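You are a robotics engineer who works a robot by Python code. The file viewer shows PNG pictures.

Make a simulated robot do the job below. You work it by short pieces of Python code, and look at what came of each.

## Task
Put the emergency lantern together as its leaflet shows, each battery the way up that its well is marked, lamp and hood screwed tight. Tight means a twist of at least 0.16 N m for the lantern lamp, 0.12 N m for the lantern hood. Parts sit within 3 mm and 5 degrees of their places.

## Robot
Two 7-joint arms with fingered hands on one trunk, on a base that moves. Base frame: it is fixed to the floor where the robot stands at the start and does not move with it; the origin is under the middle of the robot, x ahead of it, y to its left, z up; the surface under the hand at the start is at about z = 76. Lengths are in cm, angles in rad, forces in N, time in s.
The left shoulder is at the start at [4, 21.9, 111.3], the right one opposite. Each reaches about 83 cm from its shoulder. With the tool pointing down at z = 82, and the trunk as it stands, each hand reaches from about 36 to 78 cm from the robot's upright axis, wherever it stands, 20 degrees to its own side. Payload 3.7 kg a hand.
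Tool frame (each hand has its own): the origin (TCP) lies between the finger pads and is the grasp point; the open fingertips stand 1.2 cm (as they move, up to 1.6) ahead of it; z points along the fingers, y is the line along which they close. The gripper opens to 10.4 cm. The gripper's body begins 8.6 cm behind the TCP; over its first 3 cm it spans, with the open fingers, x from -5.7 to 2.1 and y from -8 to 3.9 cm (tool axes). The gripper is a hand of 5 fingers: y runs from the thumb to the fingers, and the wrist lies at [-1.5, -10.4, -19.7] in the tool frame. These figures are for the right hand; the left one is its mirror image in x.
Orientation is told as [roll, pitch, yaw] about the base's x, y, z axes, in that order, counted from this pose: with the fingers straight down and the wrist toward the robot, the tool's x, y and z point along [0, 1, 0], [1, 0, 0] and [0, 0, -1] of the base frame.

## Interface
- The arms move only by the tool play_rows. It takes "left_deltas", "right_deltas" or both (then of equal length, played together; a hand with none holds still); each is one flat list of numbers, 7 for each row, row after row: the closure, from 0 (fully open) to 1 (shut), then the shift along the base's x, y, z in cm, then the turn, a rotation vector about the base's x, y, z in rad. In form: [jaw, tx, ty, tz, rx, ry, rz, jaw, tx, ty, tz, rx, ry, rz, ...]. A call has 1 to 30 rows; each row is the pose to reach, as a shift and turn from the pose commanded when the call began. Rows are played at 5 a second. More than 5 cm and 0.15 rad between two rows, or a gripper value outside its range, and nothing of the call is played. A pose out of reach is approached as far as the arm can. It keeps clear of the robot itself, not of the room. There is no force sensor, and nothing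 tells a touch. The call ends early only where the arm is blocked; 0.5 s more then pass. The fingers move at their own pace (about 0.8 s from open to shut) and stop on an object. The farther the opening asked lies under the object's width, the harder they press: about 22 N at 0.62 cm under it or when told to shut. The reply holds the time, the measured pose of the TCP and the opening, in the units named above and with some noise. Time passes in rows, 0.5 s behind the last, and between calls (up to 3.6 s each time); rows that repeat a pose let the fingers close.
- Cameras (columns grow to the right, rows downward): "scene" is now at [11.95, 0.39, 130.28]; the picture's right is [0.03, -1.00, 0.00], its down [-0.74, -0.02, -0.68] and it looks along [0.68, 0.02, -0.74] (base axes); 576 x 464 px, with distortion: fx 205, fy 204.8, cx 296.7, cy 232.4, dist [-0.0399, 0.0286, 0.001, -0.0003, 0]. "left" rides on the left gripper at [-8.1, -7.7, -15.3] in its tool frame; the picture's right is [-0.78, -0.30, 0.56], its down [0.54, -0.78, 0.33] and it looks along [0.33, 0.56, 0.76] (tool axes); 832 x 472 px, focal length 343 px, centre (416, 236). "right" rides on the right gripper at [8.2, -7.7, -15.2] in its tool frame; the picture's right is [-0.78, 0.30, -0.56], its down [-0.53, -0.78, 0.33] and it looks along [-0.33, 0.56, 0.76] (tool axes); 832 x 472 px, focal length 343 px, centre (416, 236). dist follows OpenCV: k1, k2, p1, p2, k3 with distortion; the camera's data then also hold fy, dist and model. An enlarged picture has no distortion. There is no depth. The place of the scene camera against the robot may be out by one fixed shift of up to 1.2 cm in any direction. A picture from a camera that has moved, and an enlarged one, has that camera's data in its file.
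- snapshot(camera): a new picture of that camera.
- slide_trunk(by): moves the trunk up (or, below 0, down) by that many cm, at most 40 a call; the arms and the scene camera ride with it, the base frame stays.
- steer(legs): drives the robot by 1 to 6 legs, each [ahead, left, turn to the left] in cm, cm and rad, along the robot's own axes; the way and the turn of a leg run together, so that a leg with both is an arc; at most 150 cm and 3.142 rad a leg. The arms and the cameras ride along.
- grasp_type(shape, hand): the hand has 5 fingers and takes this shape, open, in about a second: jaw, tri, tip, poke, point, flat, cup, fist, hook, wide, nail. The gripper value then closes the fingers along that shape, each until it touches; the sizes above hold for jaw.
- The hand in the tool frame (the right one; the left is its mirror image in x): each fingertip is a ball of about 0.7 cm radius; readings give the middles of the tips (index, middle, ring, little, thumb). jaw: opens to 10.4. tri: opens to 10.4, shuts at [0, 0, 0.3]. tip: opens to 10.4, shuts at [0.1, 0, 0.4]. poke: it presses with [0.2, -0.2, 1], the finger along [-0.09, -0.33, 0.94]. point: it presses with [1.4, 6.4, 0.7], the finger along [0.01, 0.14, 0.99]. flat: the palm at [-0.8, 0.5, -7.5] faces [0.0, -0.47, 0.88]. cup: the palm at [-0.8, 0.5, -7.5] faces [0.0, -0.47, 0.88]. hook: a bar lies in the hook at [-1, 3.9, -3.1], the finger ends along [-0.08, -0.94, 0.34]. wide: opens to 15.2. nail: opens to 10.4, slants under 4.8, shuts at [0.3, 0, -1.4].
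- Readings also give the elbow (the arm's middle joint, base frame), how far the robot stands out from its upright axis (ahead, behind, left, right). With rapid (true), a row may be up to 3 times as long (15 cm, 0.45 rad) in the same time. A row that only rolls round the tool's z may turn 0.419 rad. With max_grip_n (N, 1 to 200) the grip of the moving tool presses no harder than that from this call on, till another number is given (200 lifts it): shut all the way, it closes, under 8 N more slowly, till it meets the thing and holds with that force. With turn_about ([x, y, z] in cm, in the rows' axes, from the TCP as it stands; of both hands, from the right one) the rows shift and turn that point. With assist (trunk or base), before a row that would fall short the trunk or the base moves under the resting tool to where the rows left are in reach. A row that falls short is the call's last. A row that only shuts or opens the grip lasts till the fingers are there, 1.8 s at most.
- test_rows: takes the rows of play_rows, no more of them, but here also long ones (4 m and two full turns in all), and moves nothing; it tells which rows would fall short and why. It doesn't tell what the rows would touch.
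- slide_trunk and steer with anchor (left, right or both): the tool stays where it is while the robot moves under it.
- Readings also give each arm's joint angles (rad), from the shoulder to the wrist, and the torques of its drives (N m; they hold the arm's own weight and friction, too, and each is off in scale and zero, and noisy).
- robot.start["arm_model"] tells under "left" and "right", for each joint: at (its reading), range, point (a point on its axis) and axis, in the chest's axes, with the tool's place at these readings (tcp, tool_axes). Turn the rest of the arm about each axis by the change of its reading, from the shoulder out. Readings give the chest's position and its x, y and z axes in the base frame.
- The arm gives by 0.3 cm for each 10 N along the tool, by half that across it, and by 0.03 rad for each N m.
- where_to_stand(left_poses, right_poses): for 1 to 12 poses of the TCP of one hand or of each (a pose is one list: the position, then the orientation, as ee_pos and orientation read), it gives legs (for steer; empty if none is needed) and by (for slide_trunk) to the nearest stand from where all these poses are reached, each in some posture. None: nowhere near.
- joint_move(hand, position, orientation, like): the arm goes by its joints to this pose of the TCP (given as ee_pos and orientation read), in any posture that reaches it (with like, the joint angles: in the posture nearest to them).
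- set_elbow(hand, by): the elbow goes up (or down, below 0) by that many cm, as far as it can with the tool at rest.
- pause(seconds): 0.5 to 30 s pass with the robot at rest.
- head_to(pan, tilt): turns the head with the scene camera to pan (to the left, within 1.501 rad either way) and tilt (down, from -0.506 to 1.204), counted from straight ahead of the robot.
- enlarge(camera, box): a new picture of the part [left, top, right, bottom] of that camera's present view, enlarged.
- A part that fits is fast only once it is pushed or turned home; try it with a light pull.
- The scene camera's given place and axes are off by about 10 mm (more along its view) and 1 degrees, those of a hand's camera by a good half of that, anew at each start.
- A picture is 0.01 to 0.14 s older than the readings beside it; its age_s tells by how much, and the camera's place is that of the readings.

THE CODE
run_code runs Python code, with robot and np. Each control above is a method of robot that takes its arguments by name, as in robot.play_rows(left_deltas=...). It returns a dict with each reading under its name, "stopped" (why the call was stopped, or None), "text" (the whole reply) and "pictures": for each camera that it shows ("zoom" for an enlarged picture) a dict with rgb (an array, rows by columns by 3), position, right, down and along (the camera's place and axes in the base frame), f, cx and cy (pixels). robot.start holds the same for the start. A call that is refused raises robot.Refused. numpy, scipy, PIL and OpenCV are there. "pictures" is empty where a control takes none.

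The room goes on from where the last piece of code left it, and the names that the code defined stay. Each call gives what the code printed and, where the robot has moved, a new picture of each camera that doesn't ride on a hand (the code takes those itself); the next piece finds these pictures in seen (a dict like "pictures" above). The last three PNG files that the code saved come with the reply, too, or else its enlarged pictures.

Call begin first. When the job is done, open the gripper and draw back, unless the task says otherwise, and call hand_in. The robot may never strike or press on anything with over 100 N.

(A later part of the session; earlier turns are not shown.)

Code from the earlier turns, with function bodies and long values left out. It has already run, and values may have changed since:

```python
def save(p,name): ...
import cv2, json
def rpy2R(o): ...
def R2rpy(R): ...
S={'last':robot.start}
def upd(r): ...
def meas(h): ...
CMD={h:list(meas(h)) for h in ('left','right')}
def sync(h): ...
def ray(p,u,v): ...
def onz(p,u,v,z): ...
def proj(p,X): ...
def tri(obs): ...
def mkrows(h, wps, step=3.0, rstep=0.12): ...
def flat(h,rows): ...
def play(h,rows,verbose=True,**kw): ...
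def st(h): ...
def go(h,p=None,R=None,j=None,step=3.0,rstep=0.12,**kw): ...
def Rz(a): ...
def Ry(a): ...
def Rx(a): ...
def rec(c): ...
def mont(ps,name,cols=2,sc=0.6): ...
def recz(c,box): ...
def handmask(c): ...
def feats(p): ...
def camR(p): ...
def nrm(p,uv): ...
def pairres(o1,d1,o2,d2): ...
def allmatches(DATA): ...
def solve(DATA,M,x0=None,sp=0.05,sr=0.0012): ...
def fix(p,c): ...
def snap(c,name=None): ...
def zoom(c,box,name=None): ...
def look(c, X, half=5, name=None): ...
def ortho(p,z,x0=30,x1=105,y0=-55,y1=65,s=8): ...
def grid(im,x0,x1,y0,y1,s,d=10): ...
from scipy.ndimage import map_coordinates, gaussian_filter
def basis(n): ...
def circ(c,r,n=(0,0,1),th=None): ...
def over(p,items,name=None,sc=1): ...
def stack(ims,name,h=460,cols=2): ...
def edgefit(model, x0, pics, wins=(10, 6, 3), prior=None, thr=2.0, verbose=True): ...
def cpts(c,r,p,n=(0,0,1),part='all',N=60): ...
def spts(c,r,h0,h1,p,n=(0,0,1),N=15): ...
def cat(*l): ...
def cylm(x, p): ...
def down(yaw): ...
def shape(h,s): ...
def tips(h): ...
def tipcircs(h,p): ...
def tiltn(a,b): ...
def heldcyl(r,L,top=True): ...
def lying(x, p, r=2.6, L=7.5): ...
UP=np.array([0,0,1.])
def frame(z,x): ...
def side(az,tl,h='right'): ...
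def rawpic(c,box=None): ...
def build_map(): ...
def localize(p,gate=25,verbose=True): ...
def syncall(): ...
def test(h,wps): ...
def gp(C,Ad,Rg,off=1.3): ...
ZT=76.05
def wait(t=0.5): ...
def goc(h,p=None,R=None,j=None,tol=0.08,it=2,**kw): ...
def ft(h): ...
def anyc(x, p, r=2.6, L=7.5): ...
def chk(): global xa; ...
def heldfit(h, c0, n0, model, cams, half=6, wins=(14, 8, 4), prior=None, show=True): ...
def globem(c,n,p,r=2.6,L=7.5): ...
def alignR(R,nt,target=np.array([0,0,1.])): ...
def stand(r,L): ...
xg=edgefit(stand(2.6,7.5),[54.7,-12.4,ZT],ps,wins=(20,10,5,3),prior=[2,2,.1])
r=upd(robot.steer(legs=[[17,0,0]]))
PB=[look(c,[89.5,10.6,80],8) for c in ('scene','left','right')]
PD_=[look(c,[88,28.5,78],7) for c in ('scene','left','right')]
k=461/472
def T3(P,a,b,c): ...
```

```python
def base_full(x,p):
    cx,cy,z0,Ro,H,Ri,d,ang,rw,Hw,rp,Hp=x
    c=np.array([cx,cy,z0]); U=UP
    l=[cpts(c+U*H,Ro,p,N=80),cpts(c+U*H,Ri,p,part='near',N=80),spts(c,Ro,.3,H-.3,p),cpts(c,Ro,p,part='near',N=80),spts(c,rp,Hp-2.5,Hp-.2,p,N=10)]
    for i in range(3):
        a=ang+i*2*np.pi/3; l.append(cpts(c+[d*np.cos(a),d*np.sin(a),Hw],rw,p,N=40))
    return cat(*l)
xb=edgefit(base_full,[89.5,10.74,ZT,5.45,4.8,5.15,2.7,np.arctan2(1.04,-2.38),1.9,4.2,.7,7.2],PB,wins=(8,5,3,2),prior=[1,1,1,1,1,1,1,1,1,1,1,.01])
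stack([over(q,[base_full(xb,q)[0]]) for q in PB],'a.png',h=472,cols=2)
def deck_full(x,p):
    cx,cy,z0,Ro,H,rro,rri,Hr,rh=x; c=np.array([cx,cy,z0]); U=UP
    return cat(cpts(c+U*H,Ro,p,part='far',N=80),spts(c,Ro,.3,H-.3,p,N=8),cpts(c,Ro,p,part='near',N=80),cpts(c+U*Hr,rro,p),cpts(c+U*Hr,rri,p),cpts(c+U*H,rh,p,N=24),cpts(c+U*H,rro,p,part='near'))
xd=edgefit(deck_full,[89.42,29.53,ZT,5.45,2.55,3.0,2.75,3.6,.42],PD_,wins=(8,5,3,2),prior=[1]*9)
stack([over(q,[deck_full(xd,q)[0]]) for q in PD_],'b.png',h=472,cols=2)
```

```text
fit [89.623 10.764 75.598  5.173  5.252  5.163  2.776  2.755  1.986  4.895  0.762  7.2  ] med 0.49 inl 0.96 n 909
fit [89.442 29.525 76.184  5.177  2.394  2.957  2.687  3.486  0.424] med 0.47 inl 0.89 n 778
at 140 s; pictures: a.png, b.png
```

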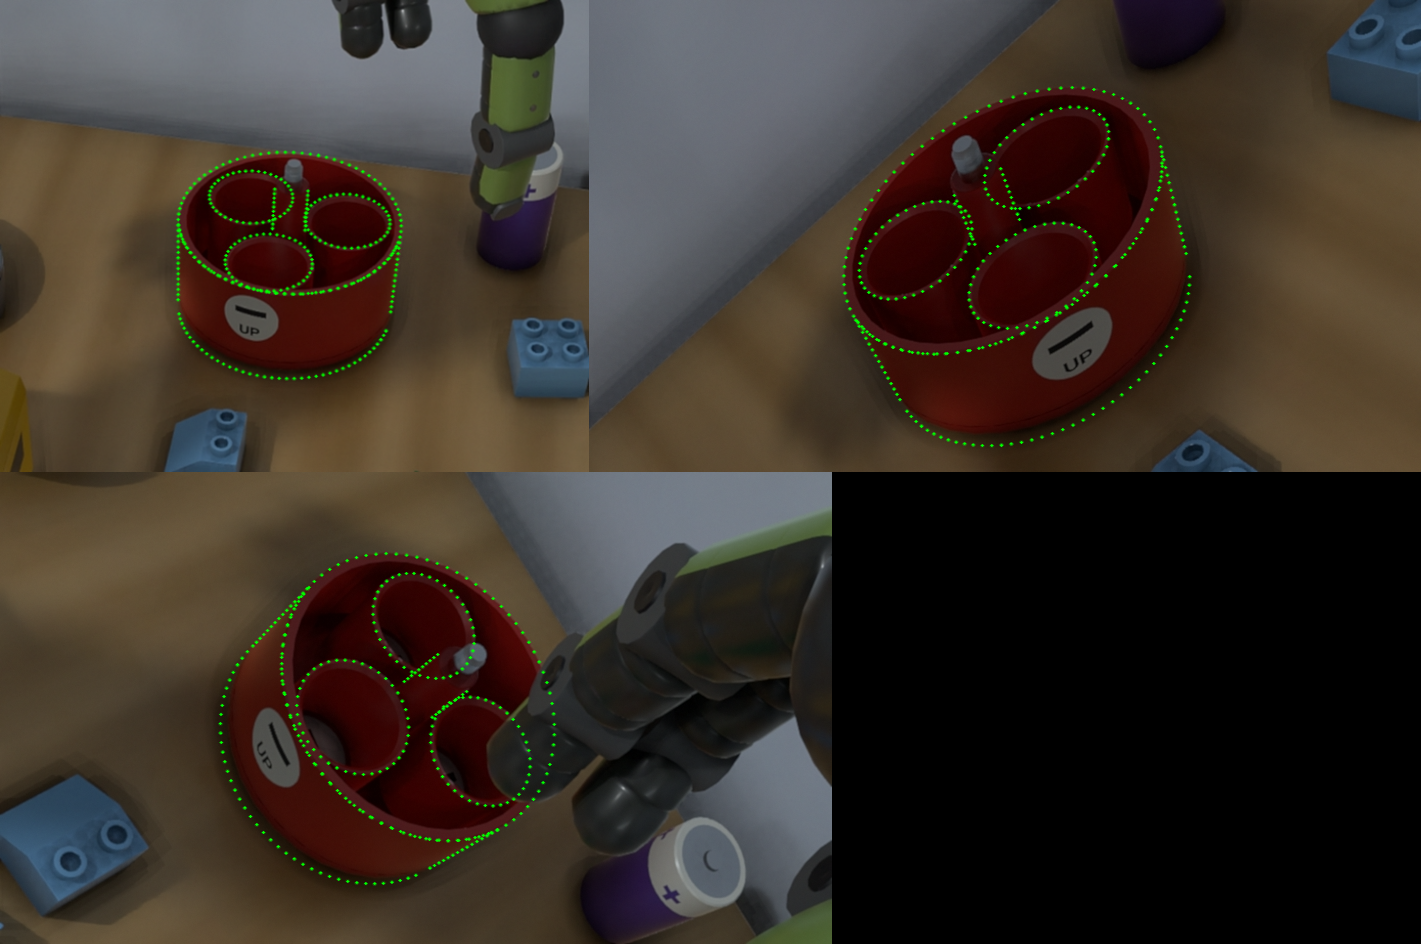

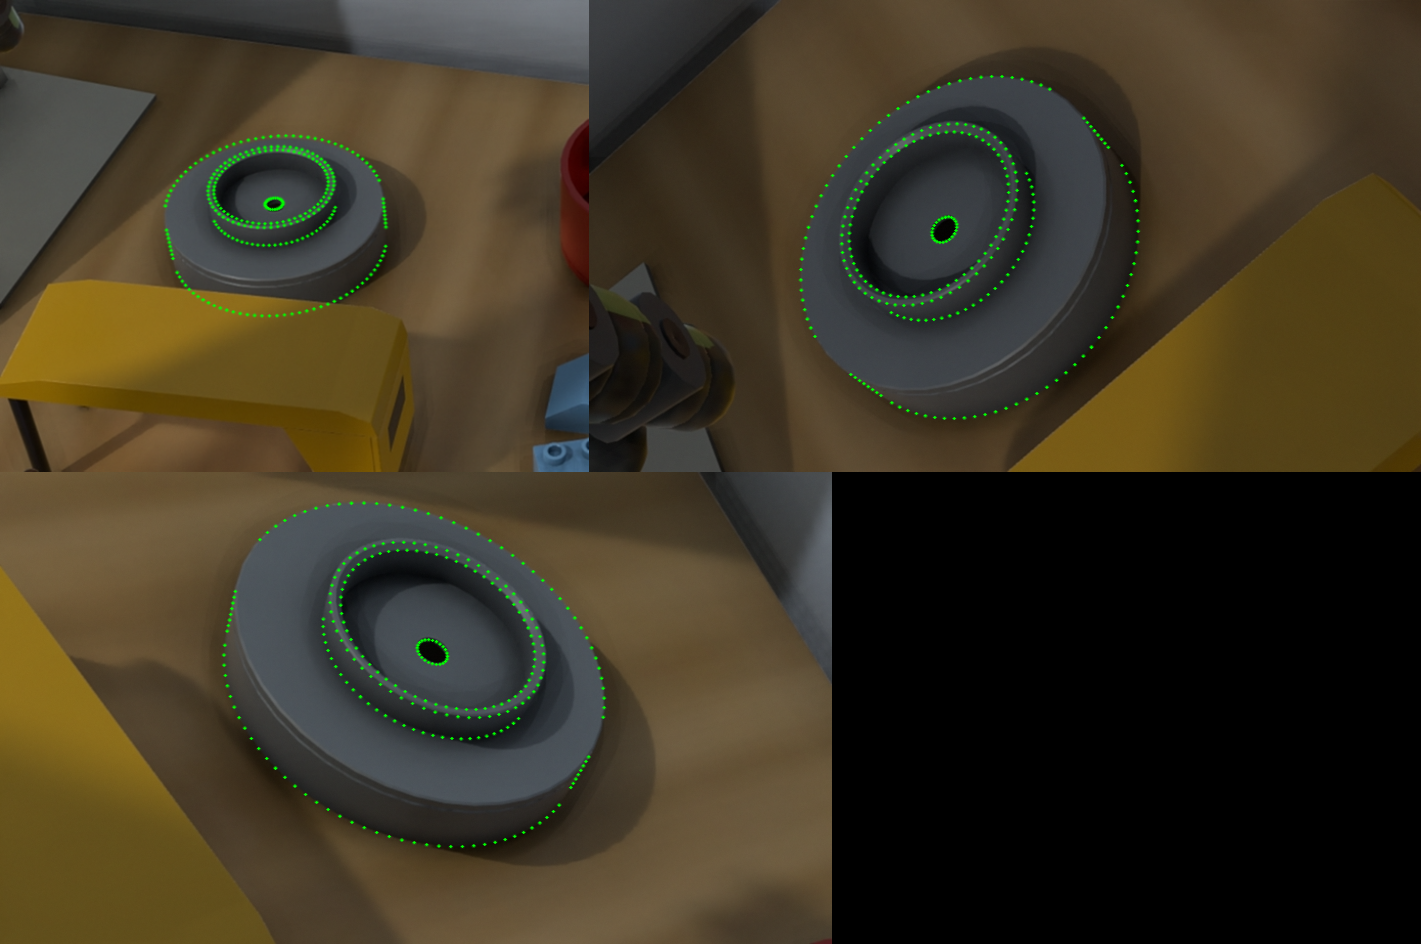

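```python
ZT=76.1
BC=np.array([89.58,10.76,ZT])
def basem(x,p,z0=None):
    c=np.array([x[0],x[1],x[2]]); U=UP
    l=[cpts(c+U*4.75,5.17,p,N=90),spts(c,5.17,.5,4.4,p,N=10)]
    for i in range(3):
        a=x[3]+i*2*np.pi/3; l.append(cpts(c+[2.776*np.cos(a),2.776*np.sin(a),4.4],1.98,p,N=40))
    return cat(*l)
Rb=down(0.1)
print(test('right',[(BC+[0,0,14],Rb,.6),(BC+[0,0,6],Rb,.6)]))
goc('right',BC+[0.1,0,11.5],Rb,0.62)
ps=[look(c,BC+[0,0,6],8) for c in ('scene','left','right')]
xb=edgefit(basem,[*BC,2.755],ps,wins=(8,5,3),prior=[1,1,1,1])
xb1=edgefit(basem,xb,ps[2:],wins=(8,5,3),prior=[1,1,.1,1])
stack([over(q,[basem(xb,q)[0]]+tipcircs('right',q)) for q in ps],'a.png',h=420,cols=2)
```

```text
every row is in reach
right at [89.78 10.72 87.64] err [ 0.1  -0.04  0.04] rerr [ 0.002 -0.001 -0.005] w 3.87
fit [89.727 10.704 75.982  2.755] med 0.79 inl 0.82 n 585
fit [89.835 10.549 75.23   2.751] med 0.76 inl 0.69 n 199
at 145 s; pictures: scene, a.png
```

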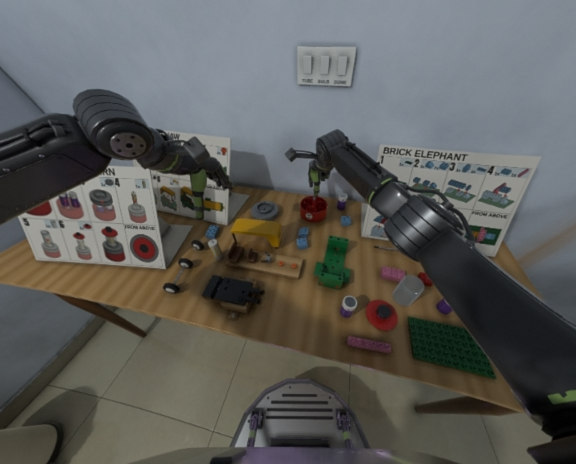

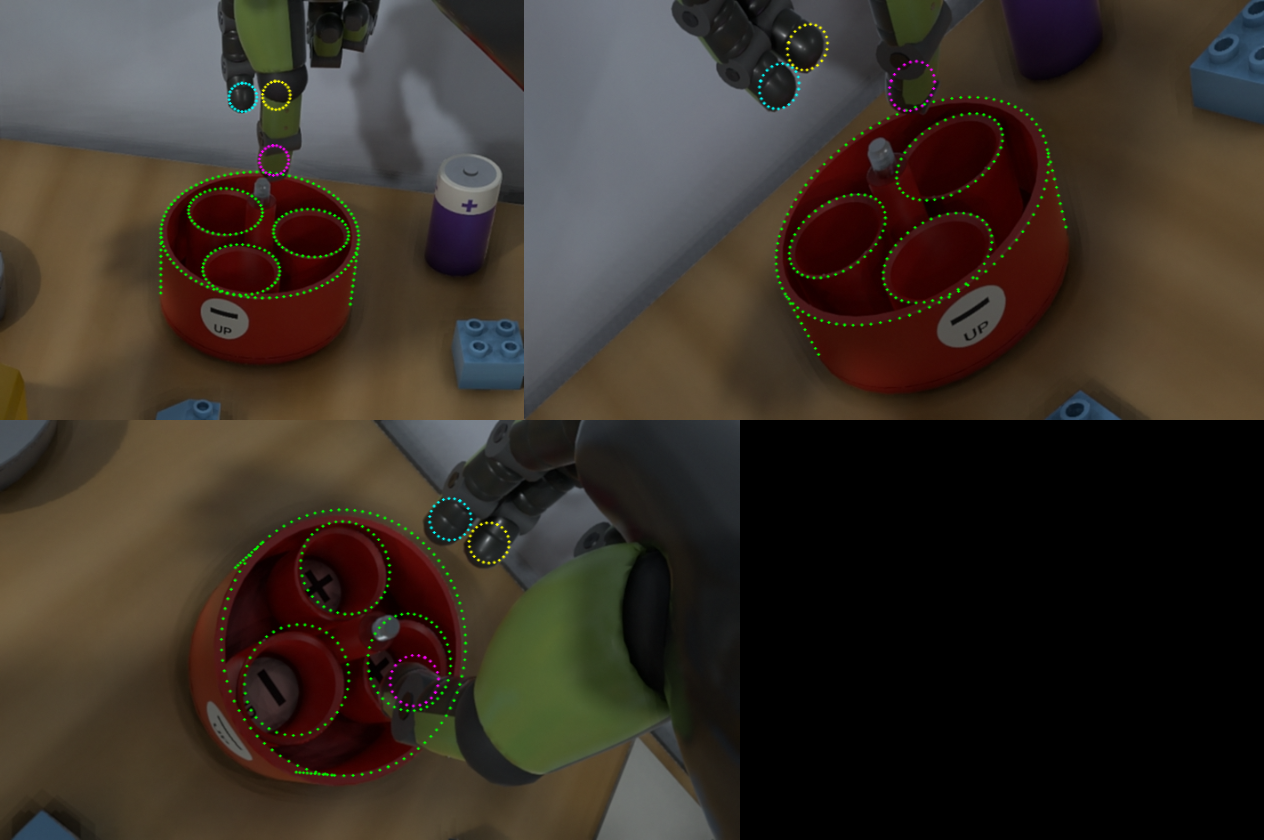

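```python
q=look('right',BC+[0,0,5],6); q2=look('left',BC+[0,0,6],6); q3=look('scene',BC+[0,0,6],6)
for c in ('left','right'): localize(snap(c))
def rimm(x,p): return cpts([x[0],x[1],x[2]],x[3],p,N=120)
xr=edgefit(rimm,[89.65,10.72,80.85,5.15],[q],wins=(10,5,3),prior=[1,1,.001,1])
xr2=edgefit(rimm,[89.65,10.72,80.85,5.15],[q2],wins=(10,5,3),prior=[1,1,.001,1])
xr3=edgefit(rimm,[89.65,10.72,80.85,5.15],[q3],wins=(10,5,3),prior=[1,1,.001,1])
stack([over(q,[rimm(xr,q)[0]]),over(q2,[rimm(xr2,q2)[0]]),over(q3,[rimm(xr3,q3)[0]])],'a.png',h=472)
```

```text
left n 13 inl 5 dpos [-0.474 -0.204 -0.305] drot mrad [ 1.437 -9.05   2.03 ]
right n 1 inl 1 dpos [-0.205  0.099 -0.017] drot mrad [1.339 2.946 1.735]
fit [89.525 10.771 80.85   4.974] med 0.55 inl 0.73 n 104
fit [89.65  10.761 80.85   5.178] med 0.04 inl 0.98 n 122
fit [89.567 10.734 80.85   4.819] med 0.07 inl 0.98 n 123
at 145 s; pictures: a.png
```

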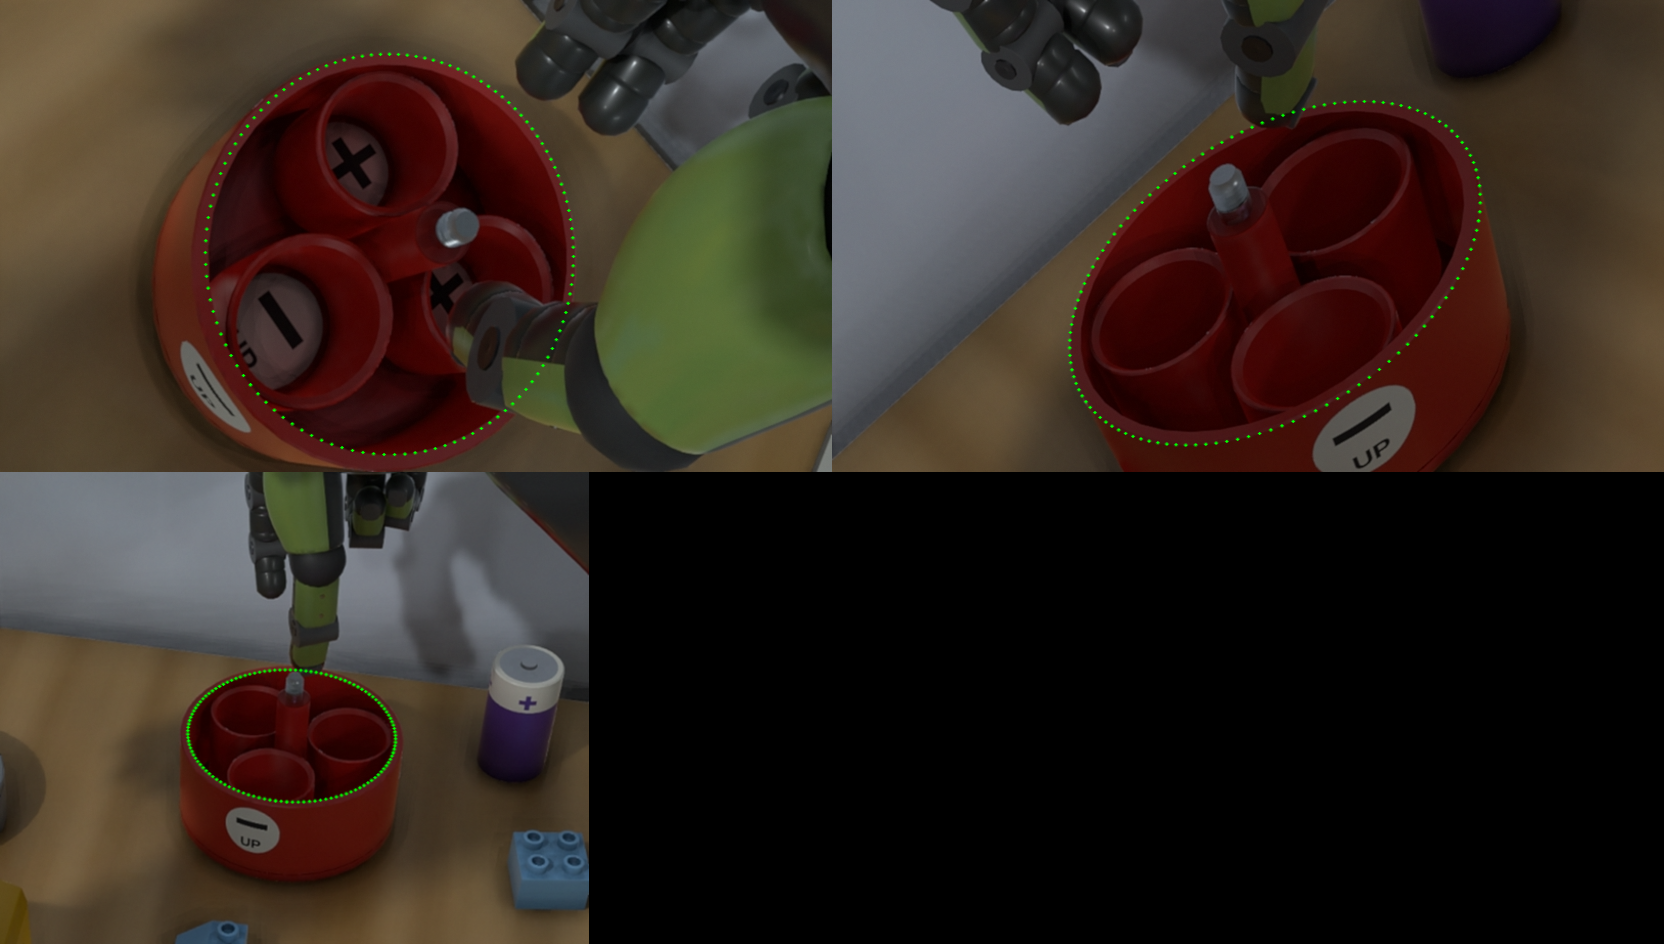

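```python
print(tri([(q,459,226),(q2,394,176),(q3,294*k,(679-472)*k)]), onz(q,459,226,84.15))
def basem(x,p,n=UP):
    c=np.array([x[0],x[1],x[2]]); U=np.array(n); a_,b_,_=basis(U)
    l=[cpts(c+U*4.75,5.17,p,U,part='far',N=60),cpts(c+U*4.75,4.82,p,U,N=80),spts(c,5.17,.5,4.4,p,U,N=10),cpts(c+U*8.05,.33,p,U,part='far',N=24)]
    for i in range(3):
        a=x[3]+i*2*np.pi/3; cc=c+2.776*(np.cos(a)*a_+np.sin(a)*b_)+4.4*U; l+=[cpts(cc,1.98,p,U,N=30),cpts(cc,1.76,p,U,N=30)]
    return cat(*l)
xb=edgefit(basem,[89.6,10.76,ZT,2.755],[q],wins=(4,3,2),prior=[1,1,1,1])
im=[over(q,[basem(xb,q)[0]])]
goc('right',np.array([89.6,10.76,82.3])+Rb@[0,0.2,0],Rb,step=1.2)
go('right',j=0.93,max_grip_n=8); wait(1); ft('right')
im.append(look('right',BC+[0,0,5],6)['rgb'])
go('right',CMD['right'][0]+[0,0,0.6],step=0.3); ft('right'); wait(3); ft('right')
im.append(look('right',BC+[0,0,5.6],6)['rgb']); im.append(look('left',BC+[0,0,5],6)['rgb'])
stack(im,'a.png',h=420)
```

```text
(array([89.199, 10.903, 84.336]), [0.1, 0.14, 0.1]) [89.204 10.92  84.15 ]
fit [89.531 10.768 76.257  2.769] med 0.73 inl 0.85 n 204
right at [89.82 10.73 82.24] err [ 0.021 -0.05  -0.06 ] rerr [0.002 0.001 0.002] w 3.87
right t 151.1 pos [89.79 10.75 82.27] err [-0.197 -0.016  0.047] rerr [-0.     0.002  0.005] w 1.18
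t 152.1 w 1.01 [[0.8, 1.1, 0.37], [-0.94, 1.24, 0.32], [-0.03, -1.1, 0.32]]
right t 153.0 pos [89.82 10.75 82.94] err [-0.167 -0.016  0.117] rerr [-0.     0.002  0.005] w 1.02
t 153.0 w 1.02 [[0.76, 1.03, 0.28], [-0.94, 1.24, 0.32], [-0.03, -1.1, 0.32]]
t 156.0 w 1.03 [[0.76, 1.03, 0.28], [-0.94, 1.24, 0.32], [0.02, -1.14, 0.17]]
at 156 s; pictures: scene, a.png
```

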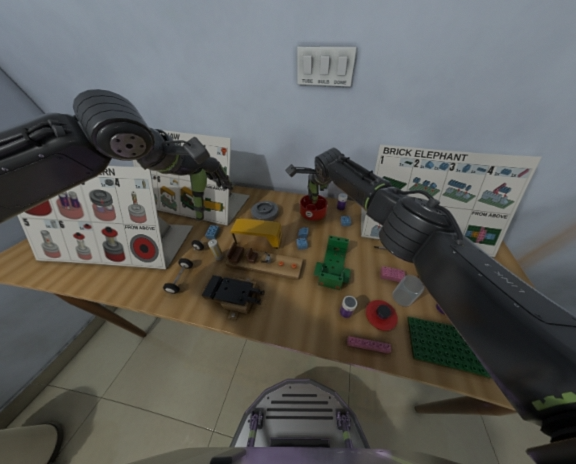

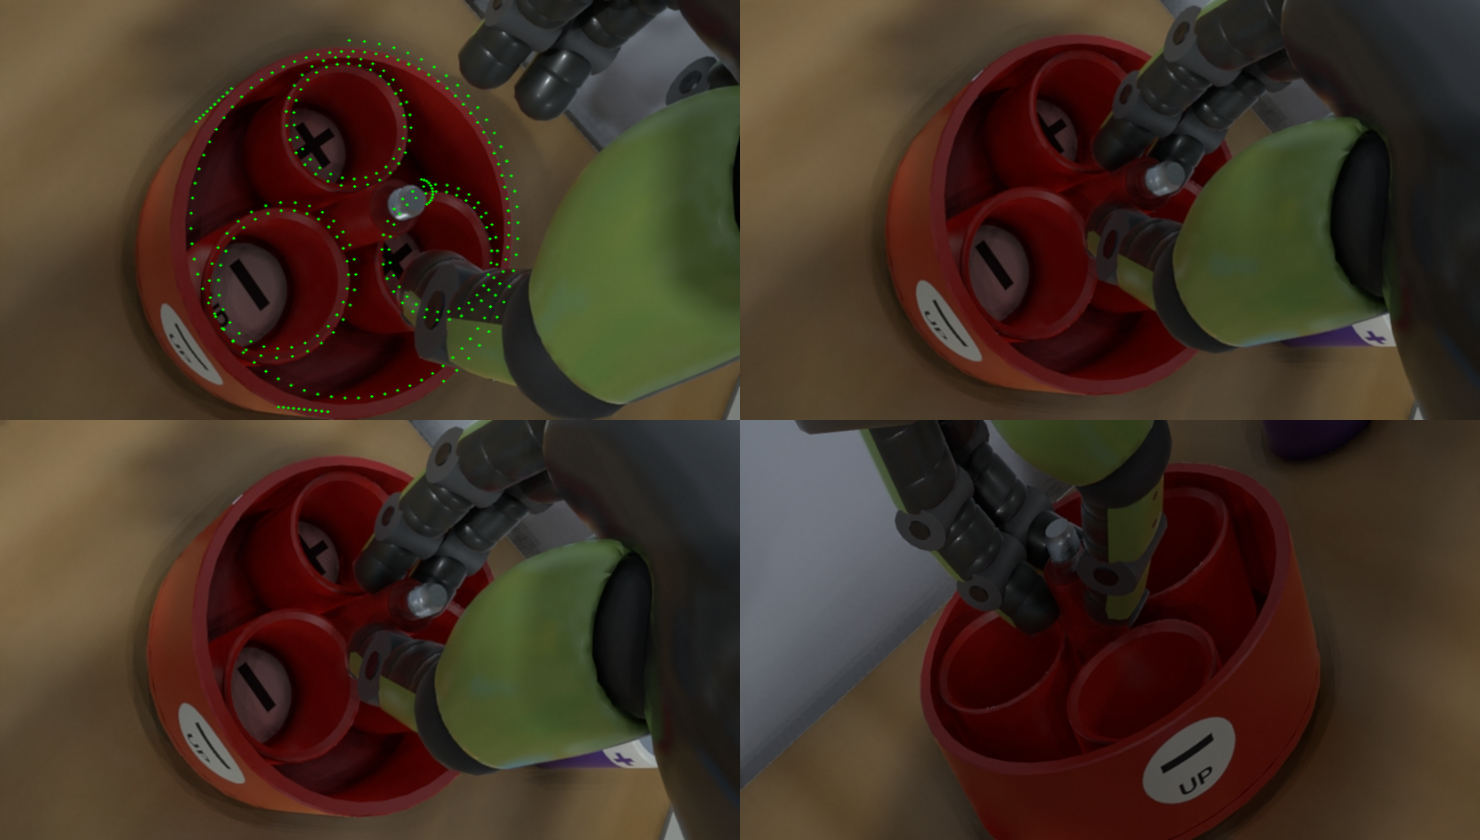

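```python
import itertools
def gradims(p,s=1.5):
    key='g%g'%s
    if key not in p:
        im=gaussian_filter(np.sqrt(p['rgb'].astype(np.float32))*16,(s,s,0)); p[key]=(np.gradient(im,axis=1),np.gradient(im,axis=0))
    return p[key]
def score(model,x,pics,sat=3.0,s=1.5):
    tot=0;n_=0
    for p in pics:
        gx,gy=gradims(p,s); Xp,T=model(x,p); uv=proj(p,Xp); t=proj(p,Xp+0.01*T)-uv; t/=np.linalg.norm(t,axis=1,keepdims=True)
        u=(uv[:,0]-.5).astype(np.float32)[None]; v=(uv[:,1]-.5).astype(np.float32)[None]
        a=cv2.remap(gx,u,v,cv2.INTER_LINEAR)[0]; b=cv2.remap(gy,u,v,cv2.INTER_LINEAR)[0]
        g=np.linalg.norm(-a*t[:,1:2]+b*t[:,0:1],axis=1); g2=np.linalg.norm(a*t[:,0:1]+b*t[:,1:2],axis=1)
        tot+=np.tanh(np.maximum(g-1.5*g2,0)/sat).sum(); n_+=len(g)
    return tot/n_
from scipy.optimize import minimize
def fit(model,x0,pics,rng,steps,prior=None,verbose=True):
    # rng: half range for each parameter in the coarse search (0: none); steps: typical step (0: fixed)
    x0=np.array(x0,float); rng=np.array(rng,float); steps=np.array(steps,float)
    axes=[np.arange(-np.floor(r/s_),np.floor(r/s_)+.1)*s_ if r>0 and s_>0 else [0.] for r,s_ in zip(rng,steps)]
    cand=sorted(((score(model,x0+d,pics,s=2.0),d) for d in map(np.array,itertools.product(*axes))),key=lambda a:-a[0])[:3]
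    fr=np.where(steps>0)[0]; best=None
    for sc_,d in cand:
        def mk(y): x=x0+d; x[fr]=x[fr]+y*steps[fr]; return x
        pen=(lambda x:0) if prior is None else (lambda x:0.01*np.sum(((x-x0)/np.array(prior))**2))
        r=minimize(lambda y:-score(model,mk(y),pics)+pen(mk(y)),np.zeros(len(fr)),method='Nelder-Mead',options=dict(initial_simplex=np.vstack([np.zeros(len(fr)),np.eye(len(fr))*.7]),xatol=.03,fatol=1e-4,maxfev=500))
        if best is None or r.fun<best[0]: best=(r.fun,mk(r.x))
    if verbose: print('fit',best[1],'score',round(-best[0],3))
    return best[1]
xb=fit(basem,[89.6,10.76,ZT,2.755],[q],[.5,.5,0,0],[.08,.08,.08,.02])
im=[over(q,[basem(xb,q)[0]])]
go('right',CMD['right'][0]+[0,0,2],step=0.6); wait(); ft('right')
bt=lambda x,p: basem(x,p,tiltn(x[4],x[5]))
ps=[look(c,BC+[0,0,7],6.5) for c in ('right','left','scene')]
xb=fit(bt,[89.6,10.76,ZT+2.6,2.755,0,0],ps[1:],[.5,.5,.3,0,0,0],[.1,.1,.1,.02,.02,.02])
stack(im+[over(q_,[bt(xb,q_)[0]]) for q_ in ps],'a.png',h=420)
```

```text
fit [89.359 10.761 75.93   2.753] score 0.803
right t 157.0 pos [89.87 10.92 85.03] err [-0.117  0.154  0.207] rerr [-0.     0.002  0.005] w 0.97
t 157.5 w 0.97 [[0.91, 0.99, 0.47], [-0.94, 1.24, 0.32], [0.03, -1.07, 0.26]]
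fit [89.948 10.782 78.684  2.779  0.027  0.004] score 0.71
at 158 s; pictures: scene, a.png
```

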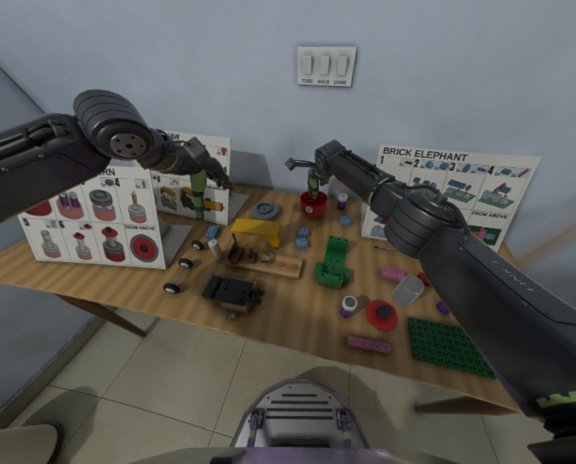

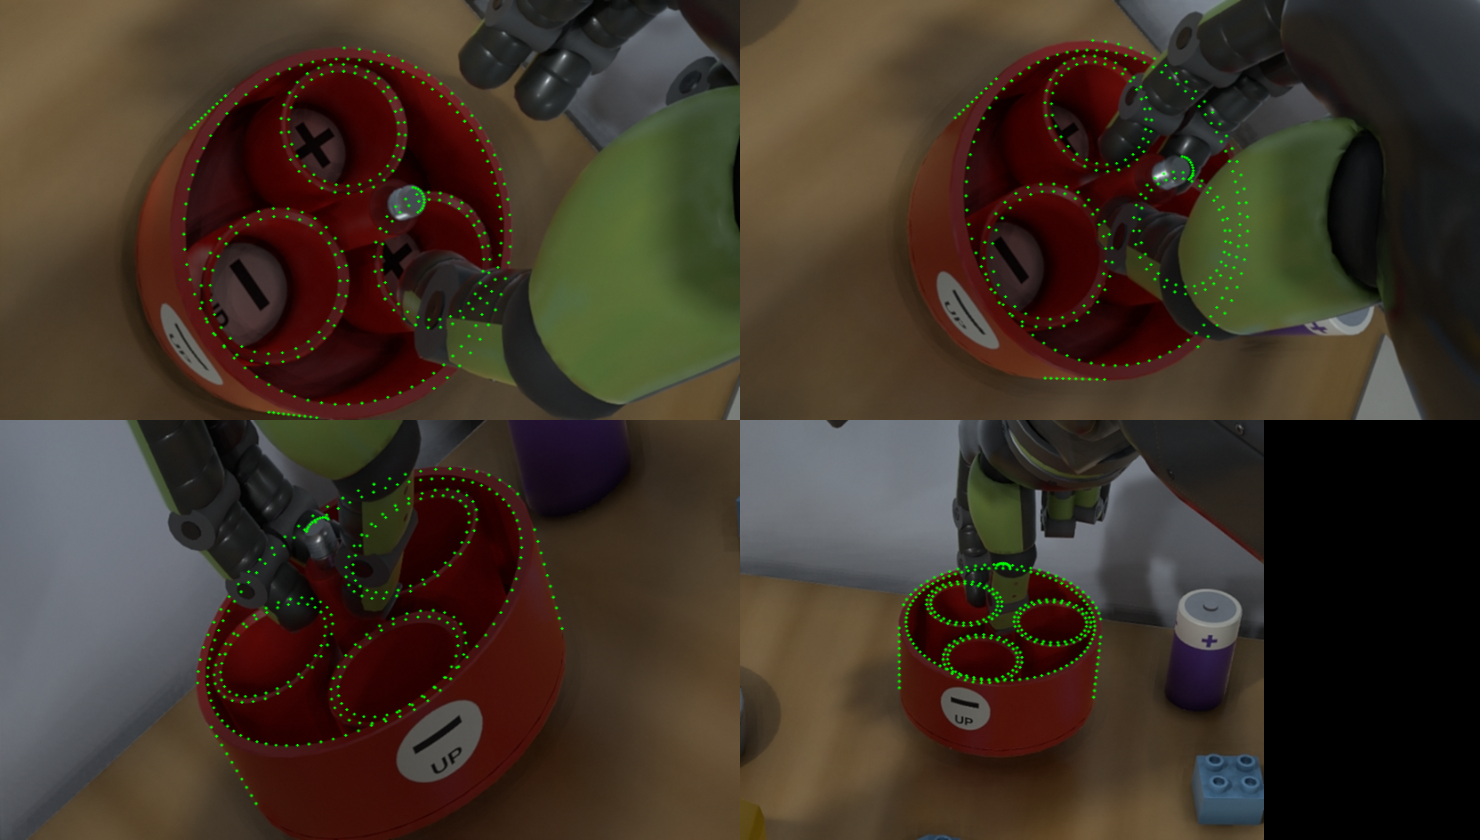

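```python
go('right',[89.5,11,91],step=0.9)
go('left',[62,40,106])
go('right',[67,14,91],step=1.2); ft('right')
r=upd(robot.steer(legs=[[-17,0,0]])); syncall(); print(r['stopped'],r['robot x, y, heading']); ft('right'); st('right')
q=look('left',meas('right')[0]-[0,0,3],8,'a.png')
```

```text
right t 159.5 pos [89.35 11.15 91.21] err [-0.15  0.15  0.21] rerr [-0.     0.002  0.005] w 0.94
left t 161.6 pos [ 61.72  40.03 106.12] err [-0.28  0.03  0.12] rerr [-0.001 -0.003 -0.005] w 10.37
right t 166.4 pos [66.73 14.12 91.13] err [-0.27  0.12  0.13] rerr [-0.     0.002  0.005] w 0.94
t 166.4 w 0.94 [[0.91, 1.04, 0.34], [-0.81, 1.2, 0.29], [0.07, -1.15, 0.24]]
None [0.11, 15.75, 0.0]
t 168.5 w 0.84 [[0.94, 0.96, 0.4], [-0.81, 1.15, 0.27], [-0.03, -1.0, 0.3]]
right t 168.5 pos [49.95 14.09 91.18] err [0. 0. 0.] rerr [0. 0. 0.] w 0.84
at 168 s; pictures: scene, a.png
```

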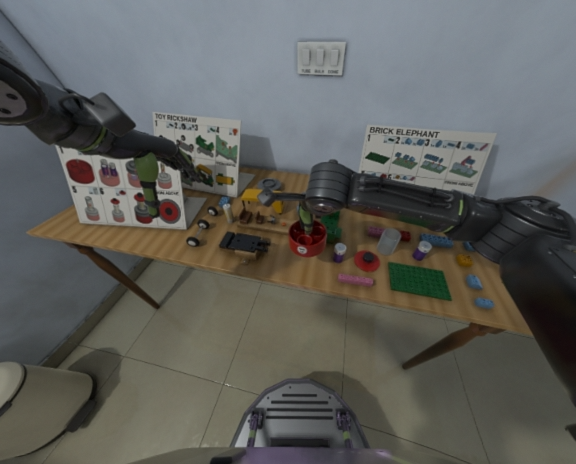

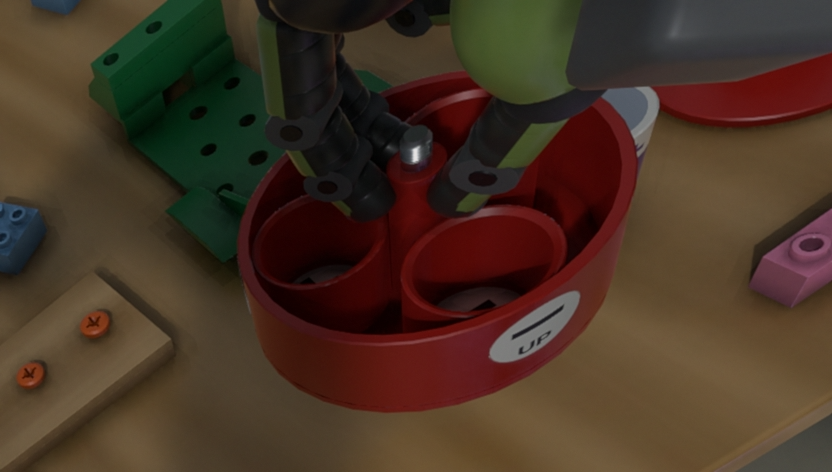

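```python
goc('right',[50,15,84],down(1.0),step=1,rstep=0.08); ft('right')
ps=[look(c,[50,15,82],6.5) for c in ('right','left','scene')]
xb=fit(bt,[50,15,77.7,2.779+0.9,0,0],ps,[.5,.5,.3,0,0,0],[.12,.12,.12,.02,.02,.02])
stack([over(q_,[bt(xb,q_)[0]]) for q_ in ps],'a.png',h=420)
```

```text
right at [49.93 14.91 84.05] err [-0.07 -0.09  0.05] rerr [-0.     0.001  0.005] w 0.94
t 173.6 w 0.94 [[0.74, 0.95, 0.36], [-0.83, 1.3, 0.46], [0.03, -1.07, 0.3]]
fit [50.286 14.675 77.541  3.686 -0.012  0.05 ] score 0.568
at 174 s; pictures: scene, a.png
```

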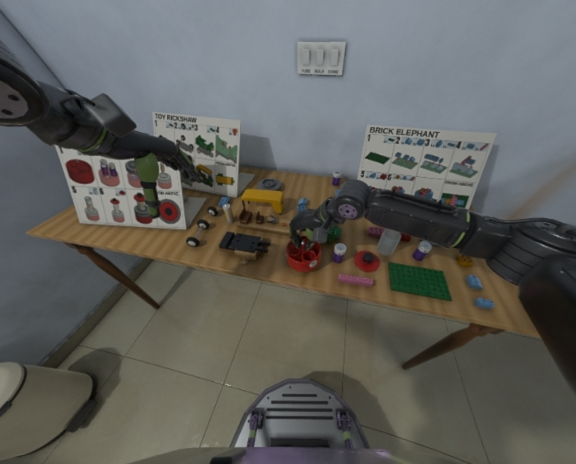

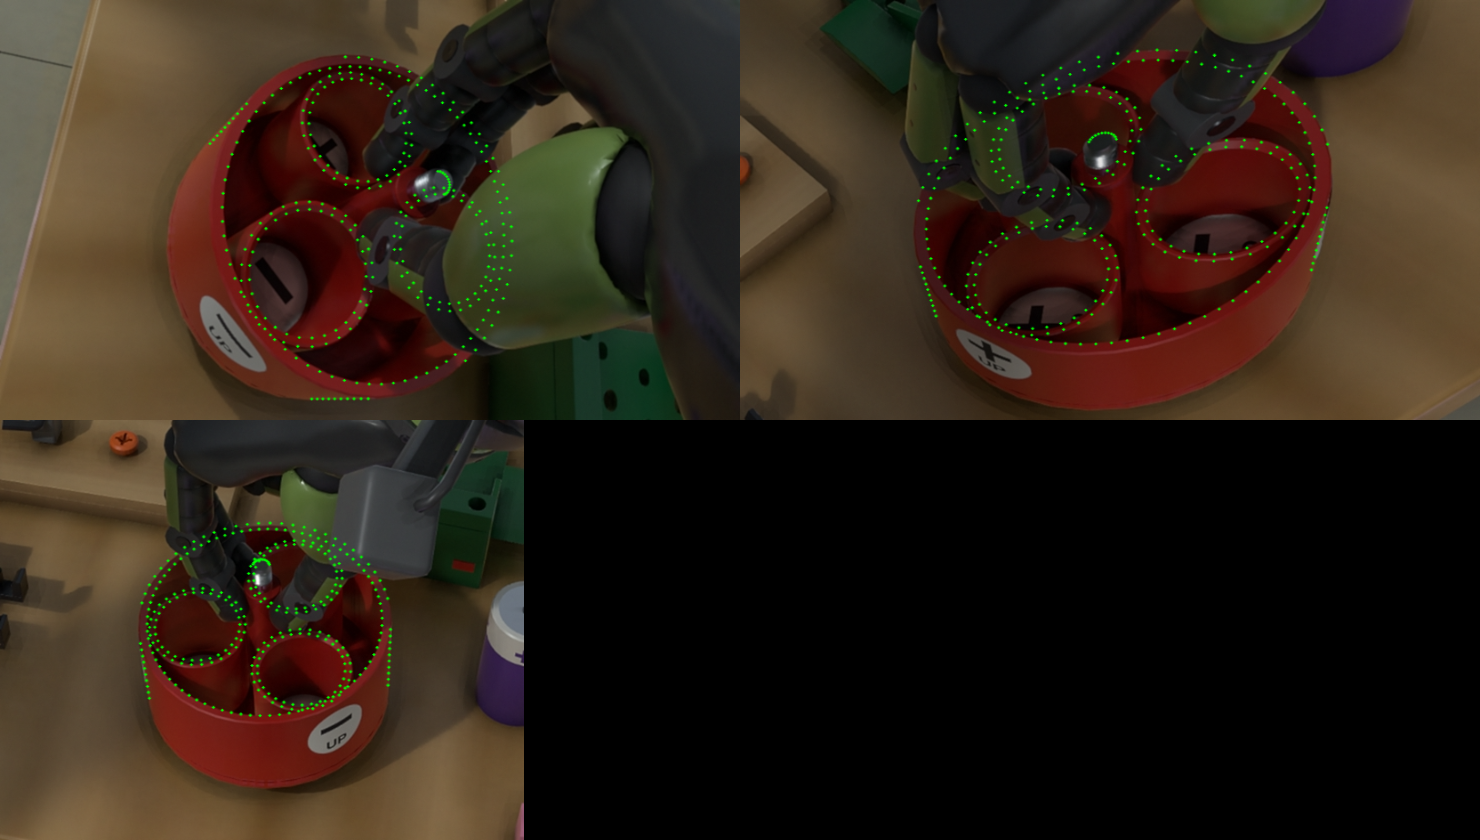

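```python
go('right',CMD['right'][0]+[0,0,-1.55],step=0.3); wait()
go('right',j=0.65); wait()
go('right',CMD['right'][0]+[0,0,5],step=1.2)
go('right',[53,4,96],down(1.3)); wait()
ps=[look(c,[50,15,81],6.5) for c in ('right','left','scene')]
xb=fit(basem,[50.1,14.8,ZT,3.686],ps,[.5,.5,0,0],[.08,.08,.08,.02])
for q_ in ps: fit(basem,xb,[q_],[.3,.3,0,0],[.06,.06,0,.02])
stack([over(q_,[basem(xb,q_)[0]]) for q_ in ps],'a.png',h=420)
```

```text
right t 175.3 pos [49.88 14.83 82.55] err [-0.113 -0.079  0.121] rerr [-0.003 -0.001  0.001] w 0.84
right t 177.3 pos [49.87 14.79 82.5 ] err [-0.123 -0.119  0.071] rerr [-0.002  0.001  0.001] w 3.68
right t 179.1 pos [50.01 14.78 87.55] err [ 0.017 -0.129  0.121] rerr [-0.003 -0.001  0.001] w 3.68
right t 180.6 pos [52.93  4.02 95.98] err [-0.07  0.02 -0.02] rerr [ 0.     0.001 -0.001] w 3.68
fit [50.103 14.959 76.003  3.729] score 0.842
fit [50.102 14.955 76.003  3.731] score 0.841
fit [50.092 14.963 76.003  3.728] score 0.833
fit [50.124 14.941 76.003  3.726] score 0.872
at 181 s; pictures: scene, a.png
```

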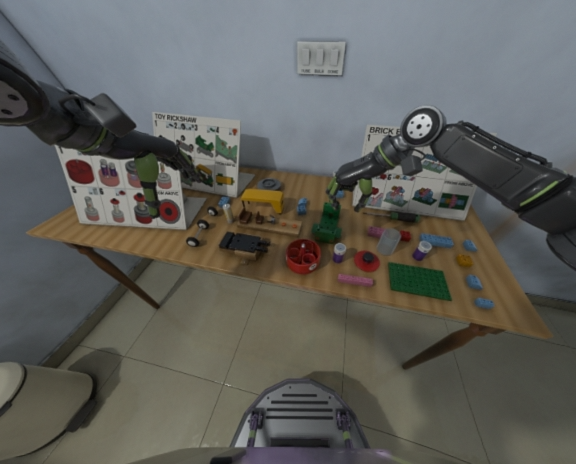

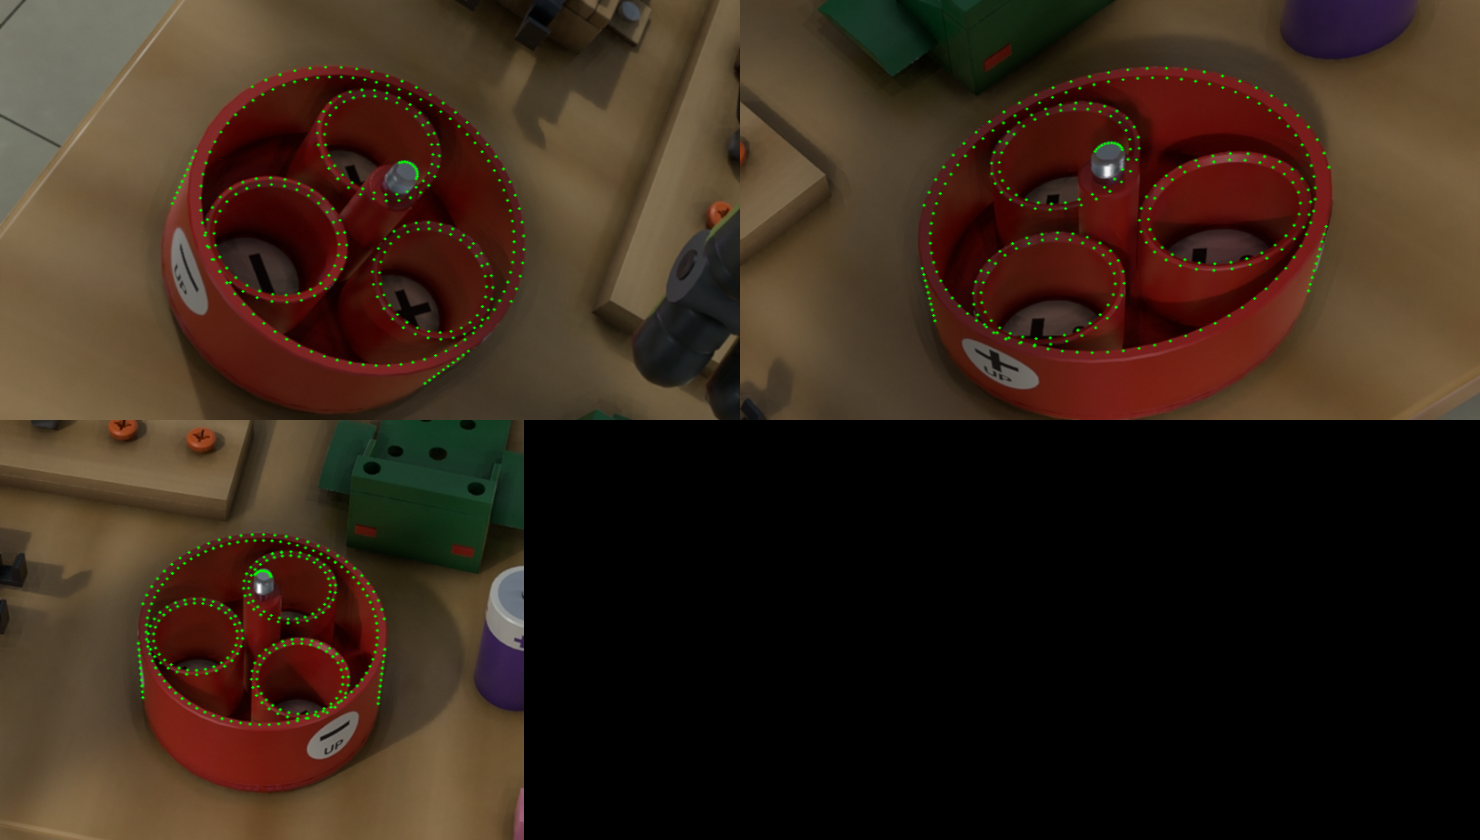

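```python
XB=xb.copy(); ZT=76.0
def well(i,xb=None):
    xb=XB if xb is None else xb; a=xb[3]+i*2*np.pi/3
    return np.array([xb[0]+2.776*np.cos(a),xb[1]+2.776*np.sin(a),xb[2]+4.4])
def batm(x,p,top=True,L=5.95,r=1.65):
    n=tiltn(x[3],x[4]) if len(x)>3 else UP; c=np.array(x[:3])
    l=[spts(c,r,0.3,L-0.4,p,n,N=20),cpts(c+0.05*n,r-0.02,p,n,'near')]
    if top: l+=[cpts(c+n*L,r-0.03,p,n,'far',50),cpts(c+n*L,1.33,p,n,'all',30)]
    return cat(*l)
Rw=down(1.11)
goc('right',[50.83,3.76,86],Rw,0.48)
ps=[look(c,[50.83,3.76,80],5) for c in ('right','left','scene')]
x1=fit(batm,[50.83,3.76,ZT],ps,[.4,.4,0],[.06,.06,.06])
x1r=fit(batm,x1,ps[:1],[.3,.3,0],[.06,.06,0])
stack([over(q_,[batm(x1,q_)[0]]+tipcircs('right',q_)) for q_ in ps],'a.png',h=380,cols=3)
```

```text
right at [50.8   3.82 85.92] err [-0.03  0.06 -0.08] rerr [-0.002 -0.002  0.001] w 5.39
fit [50.843  3.771 75.955] score 0.879
fit [50.904  3.772 75.955] score 0.925
at 184 s; pictures: scene, a.png
```

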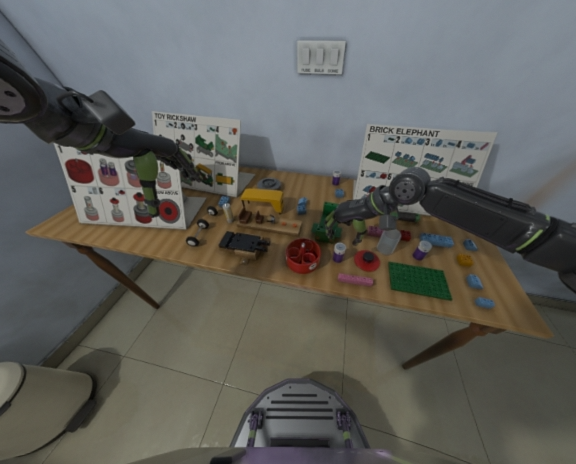

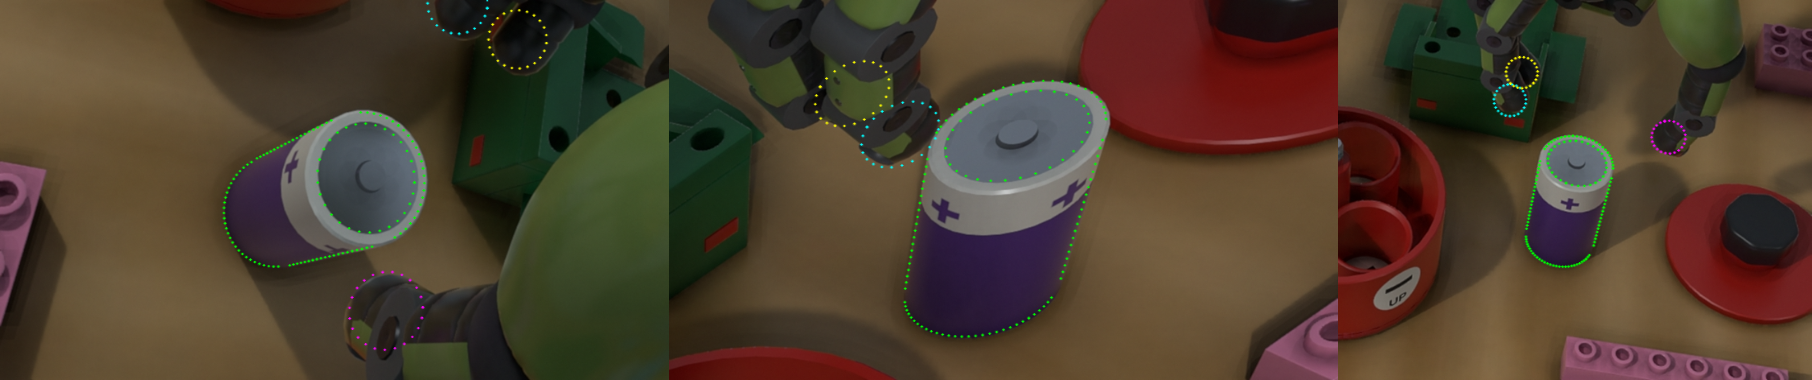

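```python
goc('right',np.array([x1r[0],x1r[1],81.35])+Rw@[0,0.15,0],Rw,step=1.2)
go('right',j=0.77,max_grip_n=8); wait(1); ft('right')
go('right',CMD['right'][0]+[0,0,0.8],step=0.3); wait()
def inhand(h,c0,n0=None,cams=None,model=batm,half=5,rng=.3,ctr=3,tilt=True):
    # c0: bottom centre in tool frame (tool pointing down)
    p,R=meas(h); w=p+R@np.array(c0); n=UP if n0 is None else R@n0
    ps=[look(c,w+[0,0,ctr],half) for c in (cams or (h,'left' if h=='right' else 'right','scene'))]
    t=.015 if tilt else 0
    x=fit(model,[*w,n[0]/n[2],n[1]/n[2]],ps,[rng,rng,rng,0,0],[.1,.1,.1,t,t],verbose=False)
    c,n=R.T@(x[:3]-p),R.T@tiltn(x[3],x[4]); print('world',x,'tool',c,n,'score',round(score(model,x,ps),2))
    return (c,n),ps,[over(q_,[model(x,q_)[0]]) for q_ in ps]
HB,ps,im=inhand('right',[0,-.15,5.35]); wait(3); ft('right')
HB,ps,im2=inhand('right',*HB)
stack(im+im2,'a.png',h=380,cols=3)
```

```text
right at [51.04  3.93 81.35] err [0.069 0.024 0.   ] rerr [ 0.    -0.001  0.001] w 5.39
right t 188.3 pos [51.04  3.89 81.3 ] err [ 0.025 -0.13   0.02 ] rerr [-0.001 -0.002  0.002] w 3.16
t 189.3 w 3.06 [[0.78, 2.05, 0.41], [-0.85, 2.07, 0.29], [-0.01, -2.2, 0.25]]
right t 190.3 pos [50.88  3.99 81.99] err [-0.135 -0.03  -0.09 ] rerr [-0.002 -0.004  0.002] w 3.06
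world [50.846  3.945 76.778  0.012  0.012] tool [ 0.039 -0.078  5.202] [-0.009  0.017 -1.   ] score 0.82
t 193.8 w 3.06 [[0.78, 2.05, 0.41], [-0.85, 2.07, 0.29], [-0.01, -2.2, 0.25]]
world [50.837  3.953 76.759  0.014  0.01 ] tool [ 0.032 -0.07   5.211] [-0.009  0.016 -1.   ] score 0.82
at 194 s; pictures: scene, a.png
```

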